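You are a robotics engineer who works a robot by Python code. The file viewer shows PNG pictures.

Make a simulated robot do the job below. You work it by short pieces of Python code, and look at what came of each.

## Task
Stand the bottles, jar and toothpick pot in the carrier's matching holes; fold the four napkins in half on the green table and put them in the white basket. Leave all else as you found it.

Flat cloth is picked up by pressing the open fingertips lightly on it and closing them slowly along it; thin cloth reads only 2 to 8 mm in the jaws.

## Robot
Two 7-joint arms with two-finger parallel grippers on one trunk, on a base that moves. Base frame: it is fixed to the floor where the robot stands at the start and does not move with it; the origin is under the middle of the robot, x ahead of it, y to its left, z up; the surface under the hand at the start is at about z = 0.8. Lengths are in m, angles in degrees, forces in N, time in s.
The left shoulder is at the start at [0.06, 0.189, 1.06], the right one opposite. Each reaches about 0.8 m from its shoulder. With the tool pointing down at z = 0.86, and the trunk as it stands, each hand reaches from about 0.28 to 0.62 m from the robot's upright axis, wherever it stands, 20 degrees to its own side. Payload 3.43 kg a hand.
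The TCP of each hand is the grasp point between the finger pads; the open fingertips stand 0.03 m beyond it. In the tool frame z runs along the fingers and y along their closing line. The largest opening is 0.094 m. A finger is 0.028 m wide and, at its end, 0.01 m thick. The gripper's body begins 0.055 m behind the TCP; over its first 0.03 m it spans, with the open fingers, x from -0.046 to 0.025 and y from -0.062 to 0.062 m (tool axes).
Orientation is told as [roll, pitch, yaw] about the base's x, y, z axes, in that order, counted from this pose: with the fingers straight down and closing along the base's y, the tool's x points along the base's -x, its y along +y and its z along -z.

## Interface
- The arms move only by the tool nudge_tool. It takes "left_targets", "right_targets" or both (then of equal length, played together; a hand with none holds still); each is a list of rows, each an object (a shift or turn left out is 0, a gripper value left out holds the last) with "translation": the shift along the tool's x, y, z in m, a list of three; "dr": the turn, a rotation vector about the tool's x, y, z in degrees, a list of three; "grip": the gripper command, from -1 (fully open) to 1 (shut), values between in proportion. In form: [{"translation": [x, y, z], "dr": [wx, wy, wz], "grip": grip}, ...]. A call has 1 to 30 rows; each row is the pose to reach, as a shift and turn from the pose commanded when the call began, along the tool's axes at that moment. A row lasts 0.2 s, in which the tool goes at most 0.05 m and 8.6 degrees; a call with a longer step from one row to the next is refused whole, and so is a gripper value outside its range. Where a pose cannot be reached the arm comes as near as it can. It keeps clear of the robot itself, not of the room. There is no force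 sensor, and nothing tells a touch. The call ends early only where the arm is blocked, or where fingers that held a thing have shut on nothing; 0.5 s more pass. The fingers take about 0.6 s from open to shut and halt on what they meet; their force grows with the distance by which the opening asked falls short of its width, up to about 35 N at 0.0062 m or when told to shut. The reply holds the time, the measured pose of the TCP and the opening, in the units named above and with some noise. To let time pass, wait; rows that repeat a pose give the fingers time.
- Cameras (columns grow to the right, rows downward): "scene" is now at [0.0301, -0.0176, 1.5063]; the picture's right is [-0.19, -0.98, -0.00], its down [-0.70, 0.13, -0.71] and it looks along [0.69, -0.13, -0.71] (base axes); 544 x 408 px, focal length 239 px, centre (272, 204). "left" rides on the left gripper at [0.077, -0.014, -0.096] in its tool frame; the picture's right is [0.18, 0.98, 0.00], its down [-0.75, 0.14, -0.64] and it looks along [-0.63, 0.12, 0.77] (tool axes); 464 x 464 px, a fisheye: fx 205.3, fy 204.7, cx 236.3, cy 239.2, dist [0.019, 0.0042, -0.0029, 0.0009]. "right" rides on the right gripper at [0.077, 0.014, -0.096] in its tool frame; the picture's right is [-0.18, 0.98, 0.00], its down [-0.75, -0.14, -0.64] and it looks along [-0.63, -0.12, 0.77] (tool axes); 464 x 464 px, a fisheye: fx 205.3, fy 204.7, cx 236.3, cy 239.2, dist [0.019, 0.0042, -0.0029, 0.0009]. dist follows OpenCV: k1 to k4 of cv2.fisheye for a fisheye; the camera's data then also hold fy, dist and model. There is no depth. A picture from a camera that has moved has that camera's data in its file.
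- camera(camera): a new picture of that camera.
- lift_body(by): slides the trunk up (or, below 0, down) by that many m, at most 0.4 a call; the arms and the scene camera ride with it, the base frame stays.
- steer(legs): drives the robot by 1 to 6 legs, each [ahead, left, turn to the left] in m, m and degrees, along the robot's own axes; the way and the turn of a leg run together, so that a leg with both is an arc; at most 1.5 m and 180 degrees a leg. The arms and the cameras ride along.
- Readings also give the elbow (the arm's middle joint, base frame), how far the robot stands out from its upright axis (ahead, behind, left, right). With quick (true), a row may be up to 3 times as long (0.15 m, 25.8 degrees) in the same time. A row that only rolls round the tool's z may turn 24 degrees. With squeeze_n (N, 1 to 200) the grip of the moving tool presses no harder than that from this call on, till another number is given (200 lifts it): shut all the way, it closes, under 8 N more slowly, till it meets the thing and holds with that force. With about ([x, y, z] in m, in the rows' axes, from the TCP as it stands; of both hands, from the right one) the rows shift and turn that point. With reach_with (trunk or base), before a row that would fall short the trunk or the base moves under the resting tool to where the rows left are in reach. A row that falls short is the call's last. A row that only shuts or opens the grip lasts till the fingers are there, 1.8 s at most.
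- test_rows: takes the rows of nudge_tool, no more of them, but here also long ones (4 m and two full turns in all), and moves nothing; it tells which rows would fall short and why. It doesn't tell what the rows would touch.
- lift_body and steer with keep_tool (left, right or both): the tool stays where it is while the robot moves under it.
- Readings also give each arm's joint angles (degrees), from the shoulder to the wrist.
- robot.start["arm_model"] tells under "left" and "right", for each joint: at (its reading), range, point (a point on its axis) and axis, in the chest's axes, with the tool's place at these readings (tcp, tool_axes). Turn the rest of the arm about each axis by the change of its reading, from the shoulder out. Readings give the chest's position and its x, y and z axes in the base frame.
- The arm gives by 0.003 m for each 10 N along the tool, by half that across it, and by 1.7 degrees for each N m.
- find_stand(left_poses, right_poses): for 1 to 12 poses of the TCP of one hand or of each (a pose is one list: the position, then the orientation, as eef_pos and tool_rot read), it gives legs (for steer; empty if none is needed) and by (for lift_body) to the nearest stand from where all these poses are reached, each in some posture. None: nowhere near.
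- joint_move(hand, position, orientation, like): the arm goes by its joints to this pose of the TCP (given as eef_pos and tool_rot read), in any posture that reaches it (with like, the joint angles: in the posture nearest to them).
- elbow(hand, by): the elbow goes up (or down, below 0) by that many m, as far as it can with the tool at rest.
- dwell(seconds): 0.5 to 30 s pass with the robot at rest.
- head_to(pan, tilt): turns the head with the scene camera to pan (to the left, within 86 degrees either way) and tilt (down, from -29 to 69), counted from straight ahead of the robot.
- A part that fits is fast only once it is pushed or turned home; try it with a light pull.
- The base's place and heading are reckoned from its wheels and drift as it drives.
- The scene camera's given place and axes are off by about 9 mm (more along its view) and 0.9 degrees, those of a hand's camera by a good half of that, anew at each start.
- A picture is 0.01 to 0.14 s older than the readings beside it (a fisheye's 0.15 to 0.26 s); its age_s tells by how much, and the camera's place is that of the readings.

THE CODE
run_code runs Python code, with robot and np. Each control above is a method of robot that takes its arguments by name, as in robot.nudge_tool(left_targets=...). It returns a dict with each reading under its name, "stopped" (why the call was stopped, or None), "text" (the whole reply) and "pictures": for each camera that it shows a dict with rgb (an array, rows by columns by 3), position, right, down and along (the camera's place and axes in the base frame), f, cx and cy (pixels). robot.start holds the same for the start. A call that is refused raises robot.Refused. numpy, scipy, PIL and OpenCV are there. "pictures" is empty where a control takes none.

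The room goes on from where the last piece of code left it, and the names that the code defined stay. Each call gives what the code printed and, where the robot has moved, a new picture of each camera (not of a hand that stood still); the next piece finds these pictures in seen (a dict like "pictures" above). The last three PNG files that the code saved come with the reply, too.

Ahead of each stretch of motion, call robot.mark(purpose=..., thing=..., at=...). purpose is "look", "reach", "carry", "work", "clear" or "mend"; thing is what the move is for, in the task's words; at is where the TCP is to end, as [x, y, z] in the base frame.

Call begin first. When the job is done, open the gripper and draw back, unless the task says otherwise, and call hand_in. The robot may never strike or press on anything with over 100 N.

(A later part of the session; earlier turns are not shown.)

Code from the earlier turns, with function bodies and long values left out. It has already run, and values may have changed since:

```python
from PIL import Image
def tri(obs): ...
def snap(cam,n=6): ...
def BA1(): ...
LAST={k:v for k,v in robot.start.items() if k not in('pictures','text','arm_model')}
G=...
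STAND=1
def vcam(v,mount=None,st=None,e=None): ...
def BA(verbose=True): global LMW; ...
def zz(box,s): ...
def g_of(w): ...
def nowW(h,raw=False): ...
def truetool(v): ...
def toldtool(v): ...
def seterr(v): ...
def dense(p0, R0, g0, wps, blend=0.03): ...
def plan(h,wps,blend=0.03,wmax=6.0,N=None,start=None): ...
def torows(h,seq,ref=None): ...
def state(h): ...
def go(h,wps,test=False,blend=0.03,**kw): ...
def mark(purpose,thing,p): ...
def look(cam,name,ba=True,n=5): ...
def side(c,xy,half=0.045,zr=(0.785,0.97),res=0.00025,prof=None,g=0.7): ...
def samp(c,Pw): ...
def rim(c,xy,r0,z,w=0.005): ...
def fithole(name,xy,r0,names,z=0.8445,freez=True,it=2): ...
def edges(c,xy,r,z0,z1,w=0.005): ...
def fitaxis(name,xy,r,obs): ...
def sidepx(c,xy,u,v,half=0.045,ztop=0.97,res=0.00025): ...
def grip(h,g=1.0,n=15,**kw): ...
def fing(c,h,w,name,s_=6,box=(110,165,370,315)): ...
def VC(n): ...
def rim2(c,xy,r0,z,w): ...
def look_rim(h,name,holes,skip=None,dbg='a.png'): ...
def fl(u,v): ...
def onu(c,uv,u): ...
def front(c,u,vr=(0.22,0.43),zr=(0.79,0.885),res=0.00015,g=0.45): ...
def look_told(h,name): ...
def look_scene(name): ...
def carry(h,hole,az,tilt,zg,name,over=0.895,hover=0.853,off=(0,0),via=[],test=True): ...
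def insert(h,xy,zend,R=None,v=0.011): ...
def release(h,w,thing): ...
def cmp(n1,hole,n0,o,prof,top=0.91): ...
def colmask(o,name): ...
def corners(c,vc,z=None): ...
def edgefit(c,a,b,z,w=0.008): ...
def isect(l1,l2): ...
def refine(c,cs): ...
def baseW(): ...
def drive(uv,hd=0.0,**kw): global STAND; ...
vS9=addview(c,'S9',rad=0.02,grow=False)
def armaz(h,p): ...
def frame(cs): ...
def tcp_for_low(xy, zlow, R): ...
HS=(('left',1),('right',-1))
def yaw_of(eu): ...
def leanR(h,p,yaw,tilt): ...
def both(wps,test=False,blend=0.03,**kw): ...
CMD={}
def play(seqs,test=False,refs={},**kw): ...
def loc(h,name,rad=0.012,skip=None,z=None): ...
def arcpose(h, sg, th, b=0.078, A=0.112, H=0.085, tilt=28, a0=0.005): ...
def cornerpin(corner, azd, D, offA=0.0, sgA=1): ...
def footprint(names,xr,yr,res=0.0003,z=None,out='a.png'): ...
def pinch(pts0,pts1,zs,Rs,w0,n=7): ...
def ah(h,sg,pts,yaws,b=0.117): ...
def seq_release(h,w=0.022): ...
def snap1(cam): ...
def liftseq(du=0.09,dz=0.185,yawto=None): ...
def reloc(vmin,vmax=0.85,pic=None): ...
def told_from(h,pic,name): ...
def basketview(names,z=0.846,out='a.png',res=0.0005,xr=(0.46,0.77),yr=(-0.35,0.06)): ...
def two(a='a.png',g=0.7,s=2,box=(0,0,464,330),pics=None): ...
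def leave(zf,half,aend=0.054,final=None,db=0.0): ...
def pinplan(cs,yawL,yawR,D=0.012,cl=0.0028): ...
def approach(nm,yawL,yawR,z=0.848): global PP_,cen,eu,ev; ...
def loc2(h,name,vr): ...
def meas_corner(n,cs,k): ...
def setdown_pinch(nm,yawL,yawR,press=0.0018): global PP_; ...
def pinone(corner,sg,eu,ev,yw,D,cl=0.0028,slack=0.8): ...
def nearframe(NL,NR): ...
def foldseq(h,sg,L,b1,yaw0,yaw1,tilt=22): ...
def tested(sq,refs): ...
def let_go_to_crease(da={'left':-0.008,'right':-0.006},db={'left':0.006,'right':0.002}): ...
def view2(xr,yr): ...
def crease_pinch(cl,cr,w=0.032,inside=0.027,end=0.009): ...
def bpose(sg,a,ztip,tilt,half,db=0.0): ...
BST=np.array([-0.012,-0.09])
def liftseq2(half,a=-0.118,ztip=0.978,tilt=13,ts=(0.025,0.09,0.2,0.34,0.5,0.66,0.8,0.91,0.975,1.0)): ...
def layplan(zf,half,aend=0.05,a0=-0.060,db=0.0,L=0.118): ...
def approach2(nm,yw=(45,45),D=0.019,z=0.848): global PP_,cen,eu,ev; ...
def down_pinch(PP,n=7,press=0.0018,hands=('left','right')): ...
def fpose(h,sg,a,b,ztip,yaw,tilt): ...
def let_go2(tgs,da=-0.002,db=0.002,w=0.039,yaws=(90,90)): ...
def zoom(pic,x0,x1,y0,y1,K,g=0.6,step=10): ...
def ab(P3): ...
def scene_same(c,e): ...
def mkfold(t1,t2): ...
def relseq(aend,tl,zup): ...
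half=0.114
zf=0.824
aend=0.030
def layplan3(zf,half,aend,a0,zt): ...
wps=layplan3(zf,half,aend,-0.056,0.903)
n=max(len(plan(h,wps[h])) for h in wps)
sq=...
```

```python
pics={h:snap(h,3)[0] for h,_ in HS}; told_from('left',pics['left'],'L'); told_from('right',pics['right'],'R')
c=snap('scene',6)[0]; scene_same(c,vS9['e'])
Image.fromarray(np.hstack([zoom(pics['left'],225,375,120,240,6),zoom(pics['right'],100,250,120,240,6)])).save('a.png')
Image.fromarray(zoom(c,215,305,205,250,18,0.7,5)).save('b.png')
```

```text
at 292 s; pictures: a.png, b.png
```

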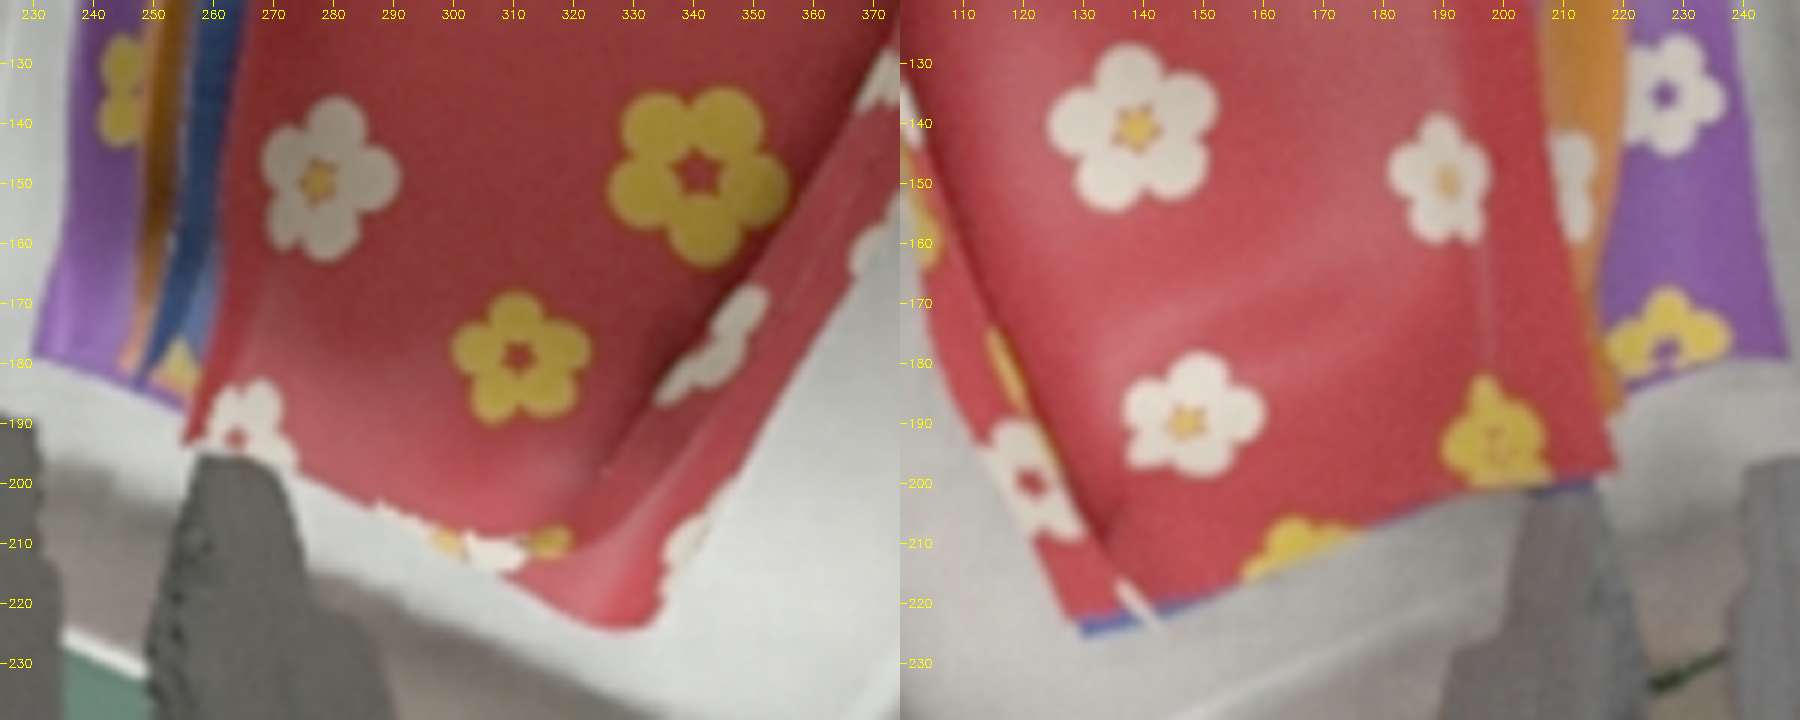

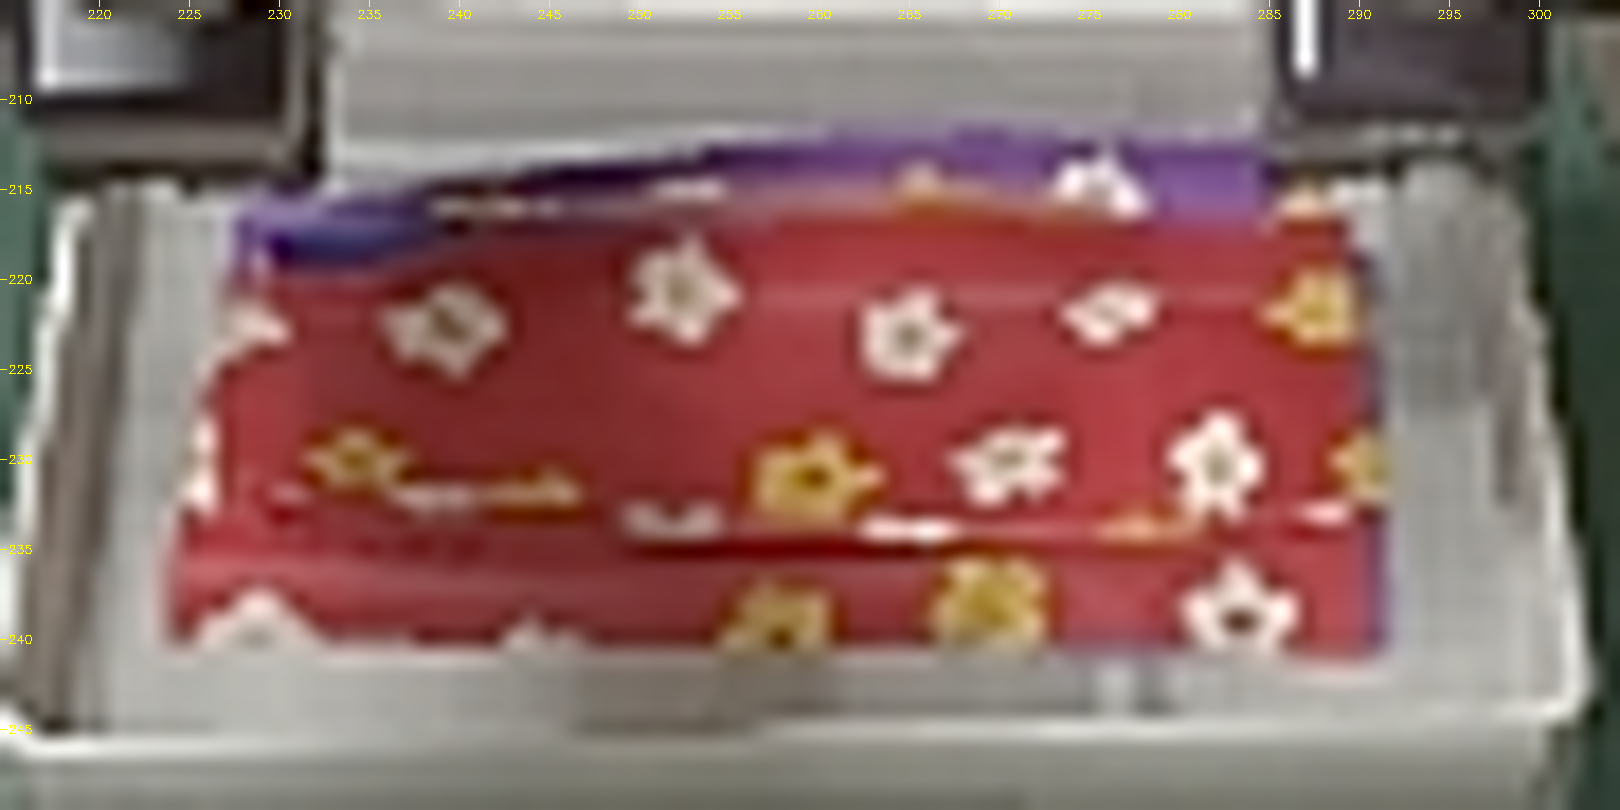

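```python
for nm,n,uv,us in (('top corner L','L',(312,210),(228.5,231.3)),('edge flower L','L',(344,176),(238.5,231.7)),('bot bulge L','L',(331,223),(223.8,237)),('crease L','L',(255,194),(227.5,220.5)),
                   ('white L','L',(277.5,149.5),(239.3,222.7)),('yel L','L',(311,179),(234.2,230.2)),('purple crease L','L',(230,179),(227.5,216)),
                   ('top corner R','R',(143,223.5),(289.7,232.8)),('bot corner R','R',(127.5,222.5),(290.8,241)),('crease R','R',(219.5,198),(289.5,216.7)),('white R','R',(147.5,189.5),(282,230.5)),('white R2','R',(139,141),(270.7,230)),('white R3','R',(191,150),(276.3,221.8)),('botflower R','R',(121.5,199.5),(283.3,239))):
    P3,e=tri([(VC(n),uv),(VC('S'),us)]); print(nm,ab(P3),e)
```

```text
top corner L [-0.0187  0.1139  0.827 ] [1.3, 0.3]
edge flower L [-0.0302  0.0732  0.8367] [1.6, 0.4]
bot bulge L [-0.0409  0.1262  0.8192] [2.8, 0.7]
crease L [0.0377 0.1231 0.8235] [0.9, 0.2]
white L [0.0304 0.0764 0.8171] [0.5, 0.1]
yel L [-0.0068  0.0925  0.8169] [1.3, 0.3]
purple crease L [0.0741 0.1266 0.8077] [1.2, 0.3]
top corner R [-0.0392 -0.1117  0.8374] [0.3, 0.1]
bot corner R [-0.0575 -0.1157  0.8121] [0.6, 0.2]
crease R [ 0.0361 -0.1171  0.8413] [0.6, 0.2]
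white R [-0.0229 -0.0853  0.8315] [0.1, 0.0]
white R2 [-0.0147 -0.0436  0.8252] [0.0, 0.0]
white R3 [ 0.0256 -0.067   0.8253] [0.6, 0.1]
botflower R [-0.0509 -0.0887  0.8166] [0.2, 0.1]
at 292 s; pictures: none, as the robot has not moved
```

```python
b,_=baseW()
wps={}
for h,sg in HS:
    p=CMD[h][0]; tg=np.r_[b[0]+0.42,b[1]+sg*0.17,0.975]
    wps[h]=[dict(p=p+[-0.06,sg*0.008,0.05],R=bpose(sg,0,0,20,half)[1],g=g_of(0.035),v=0.035,b=0.04),dict(p=tg,R=leanR(h,tg,sg*75,6),g=-1.0,v=0.04)]
n=max(len(plan(h,wps[h])) for h in wps); sq={h:plan(h,wps[h],N=n) for h in wps}; print(n)
if tested(sq,CMD):
    mark('clear','red napkin',sq['left'][-1][0])
    r=play(sq,refs=dict(CMD))
    pics={h:snap(h,3)[0] for h,_ in HS}; told_from('left',pics['left'],'L'); told_from('right',pics['right'],'R')
    c=snap('scene',5)[0]; scene_same(c,vS9['e'])
    two('a.png',pics=pics); Image.fromarray(zoom(c,60,330,185,290,6,0.7,20)).save('b.png')
    print(LAST['left_width'],LAST['right_width'])
```

```text
9
every row is in reach
left W [0.4153 0.0939 0.9753] tilt 6.3 az -2.6 w 0.0939 q [-3.3, 17.2, 4.0, 118.3, -0.1, 34.3, 78.5] zc 1.0759
right W [ 0.4155 -0.2457  0.9756] tilt 6.0 az 1.9 w 0.0936 q [-3.0, 11.7, 14.7, 111.6, -0.2, 35.9, 78.1] zc 1.0759
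left off cmd mm [ 0.1 -0.3  0.3]
right off cmd mm [0.3 0.1 0.6]
0.0939 0.0936
at 294 s; pictures: scene, right, left, a.png, b.png
```

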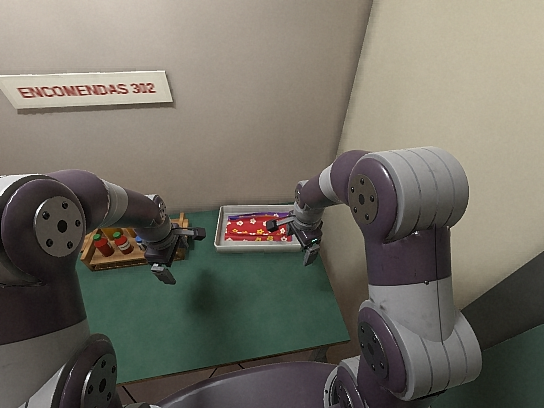

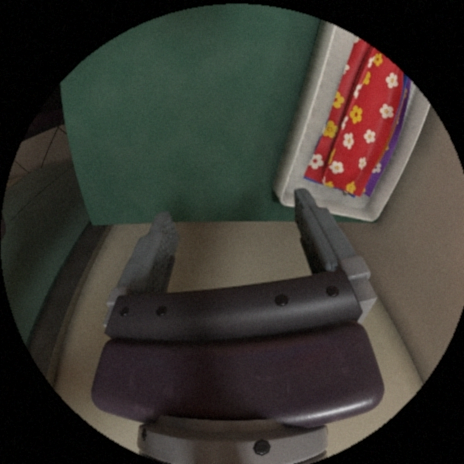

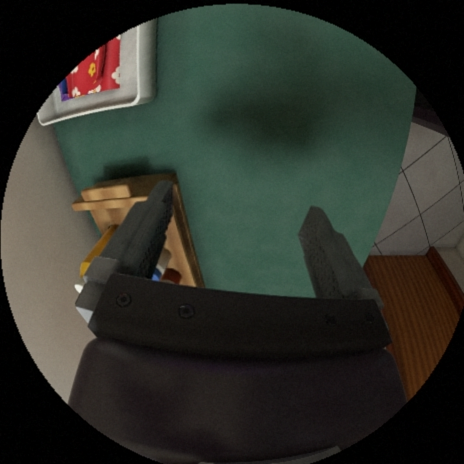

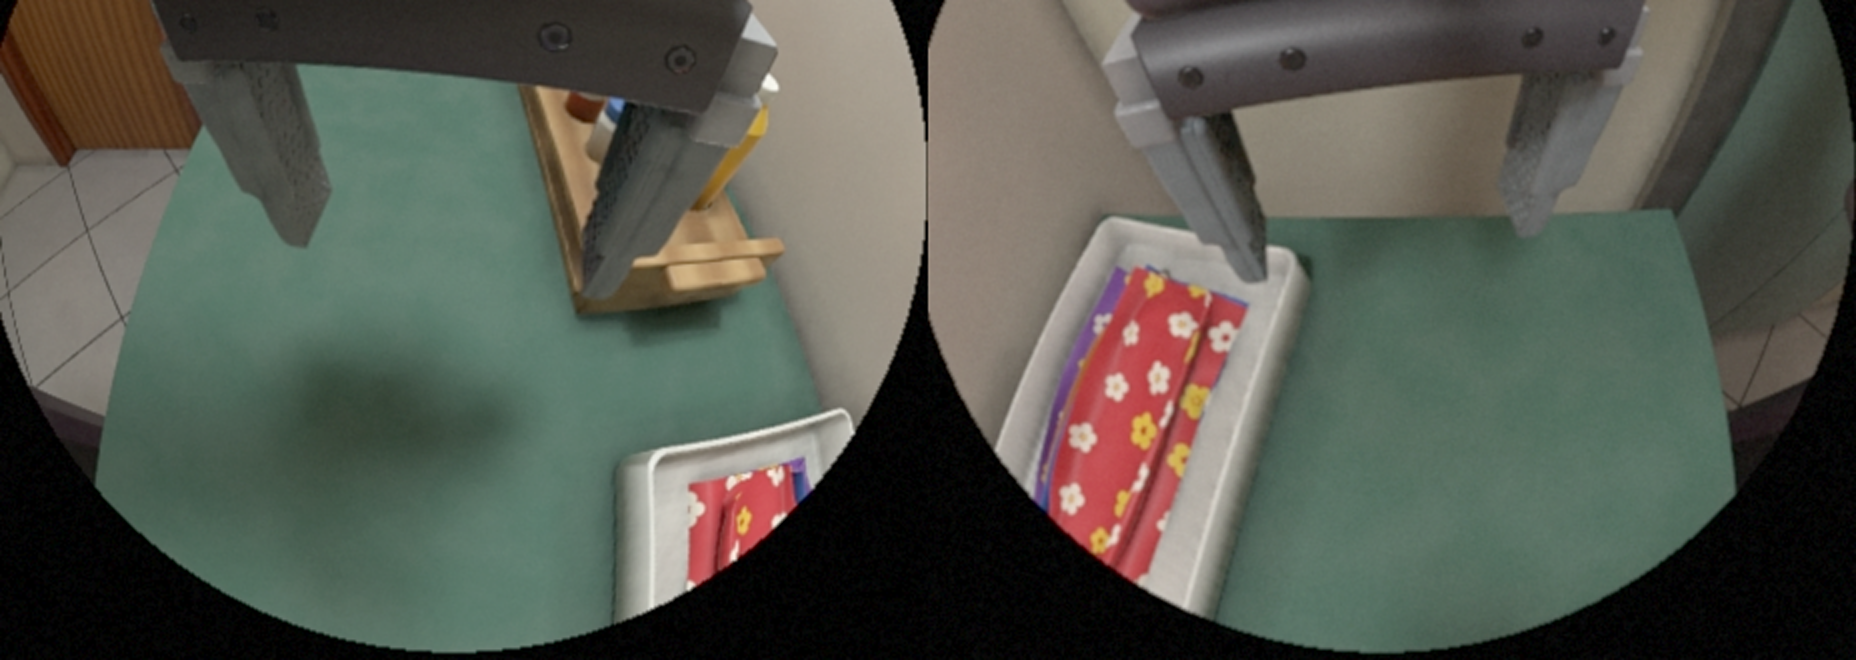

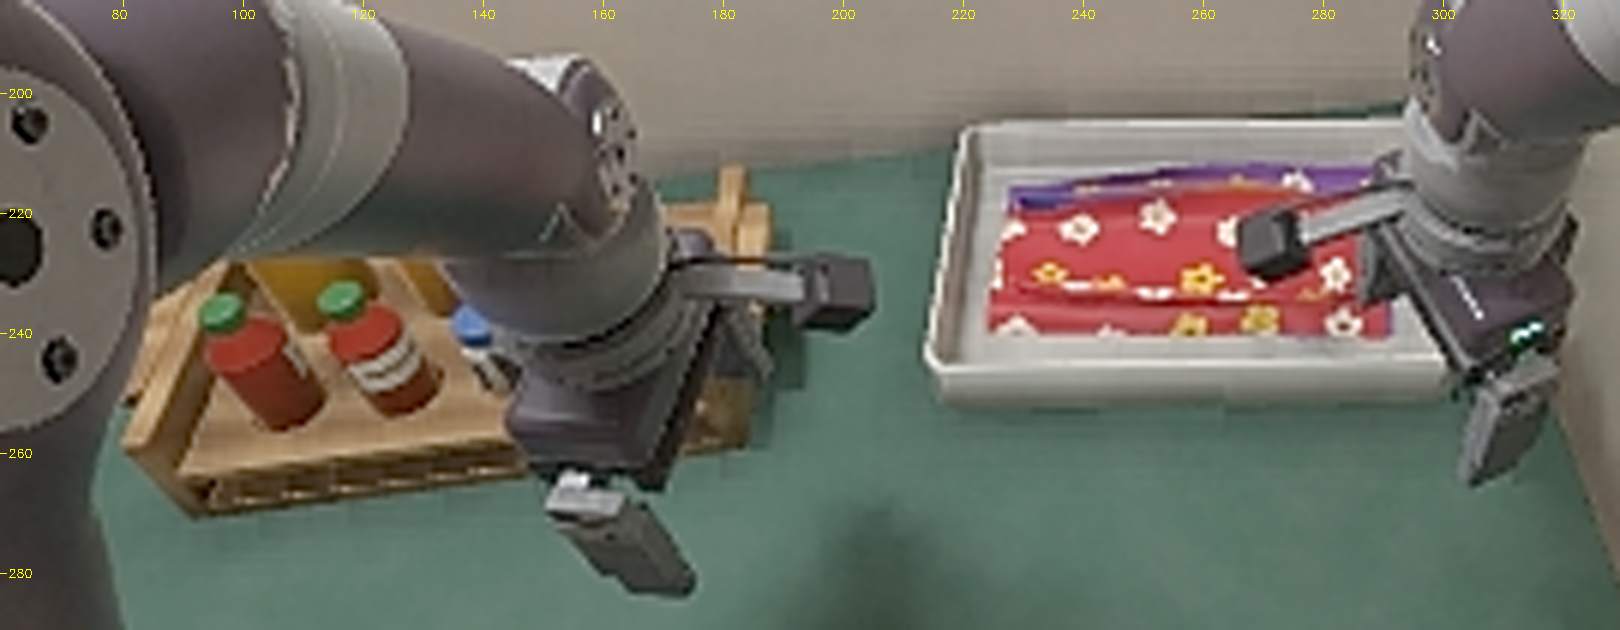

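Request:
hand_in()

```text
Handed in.
```

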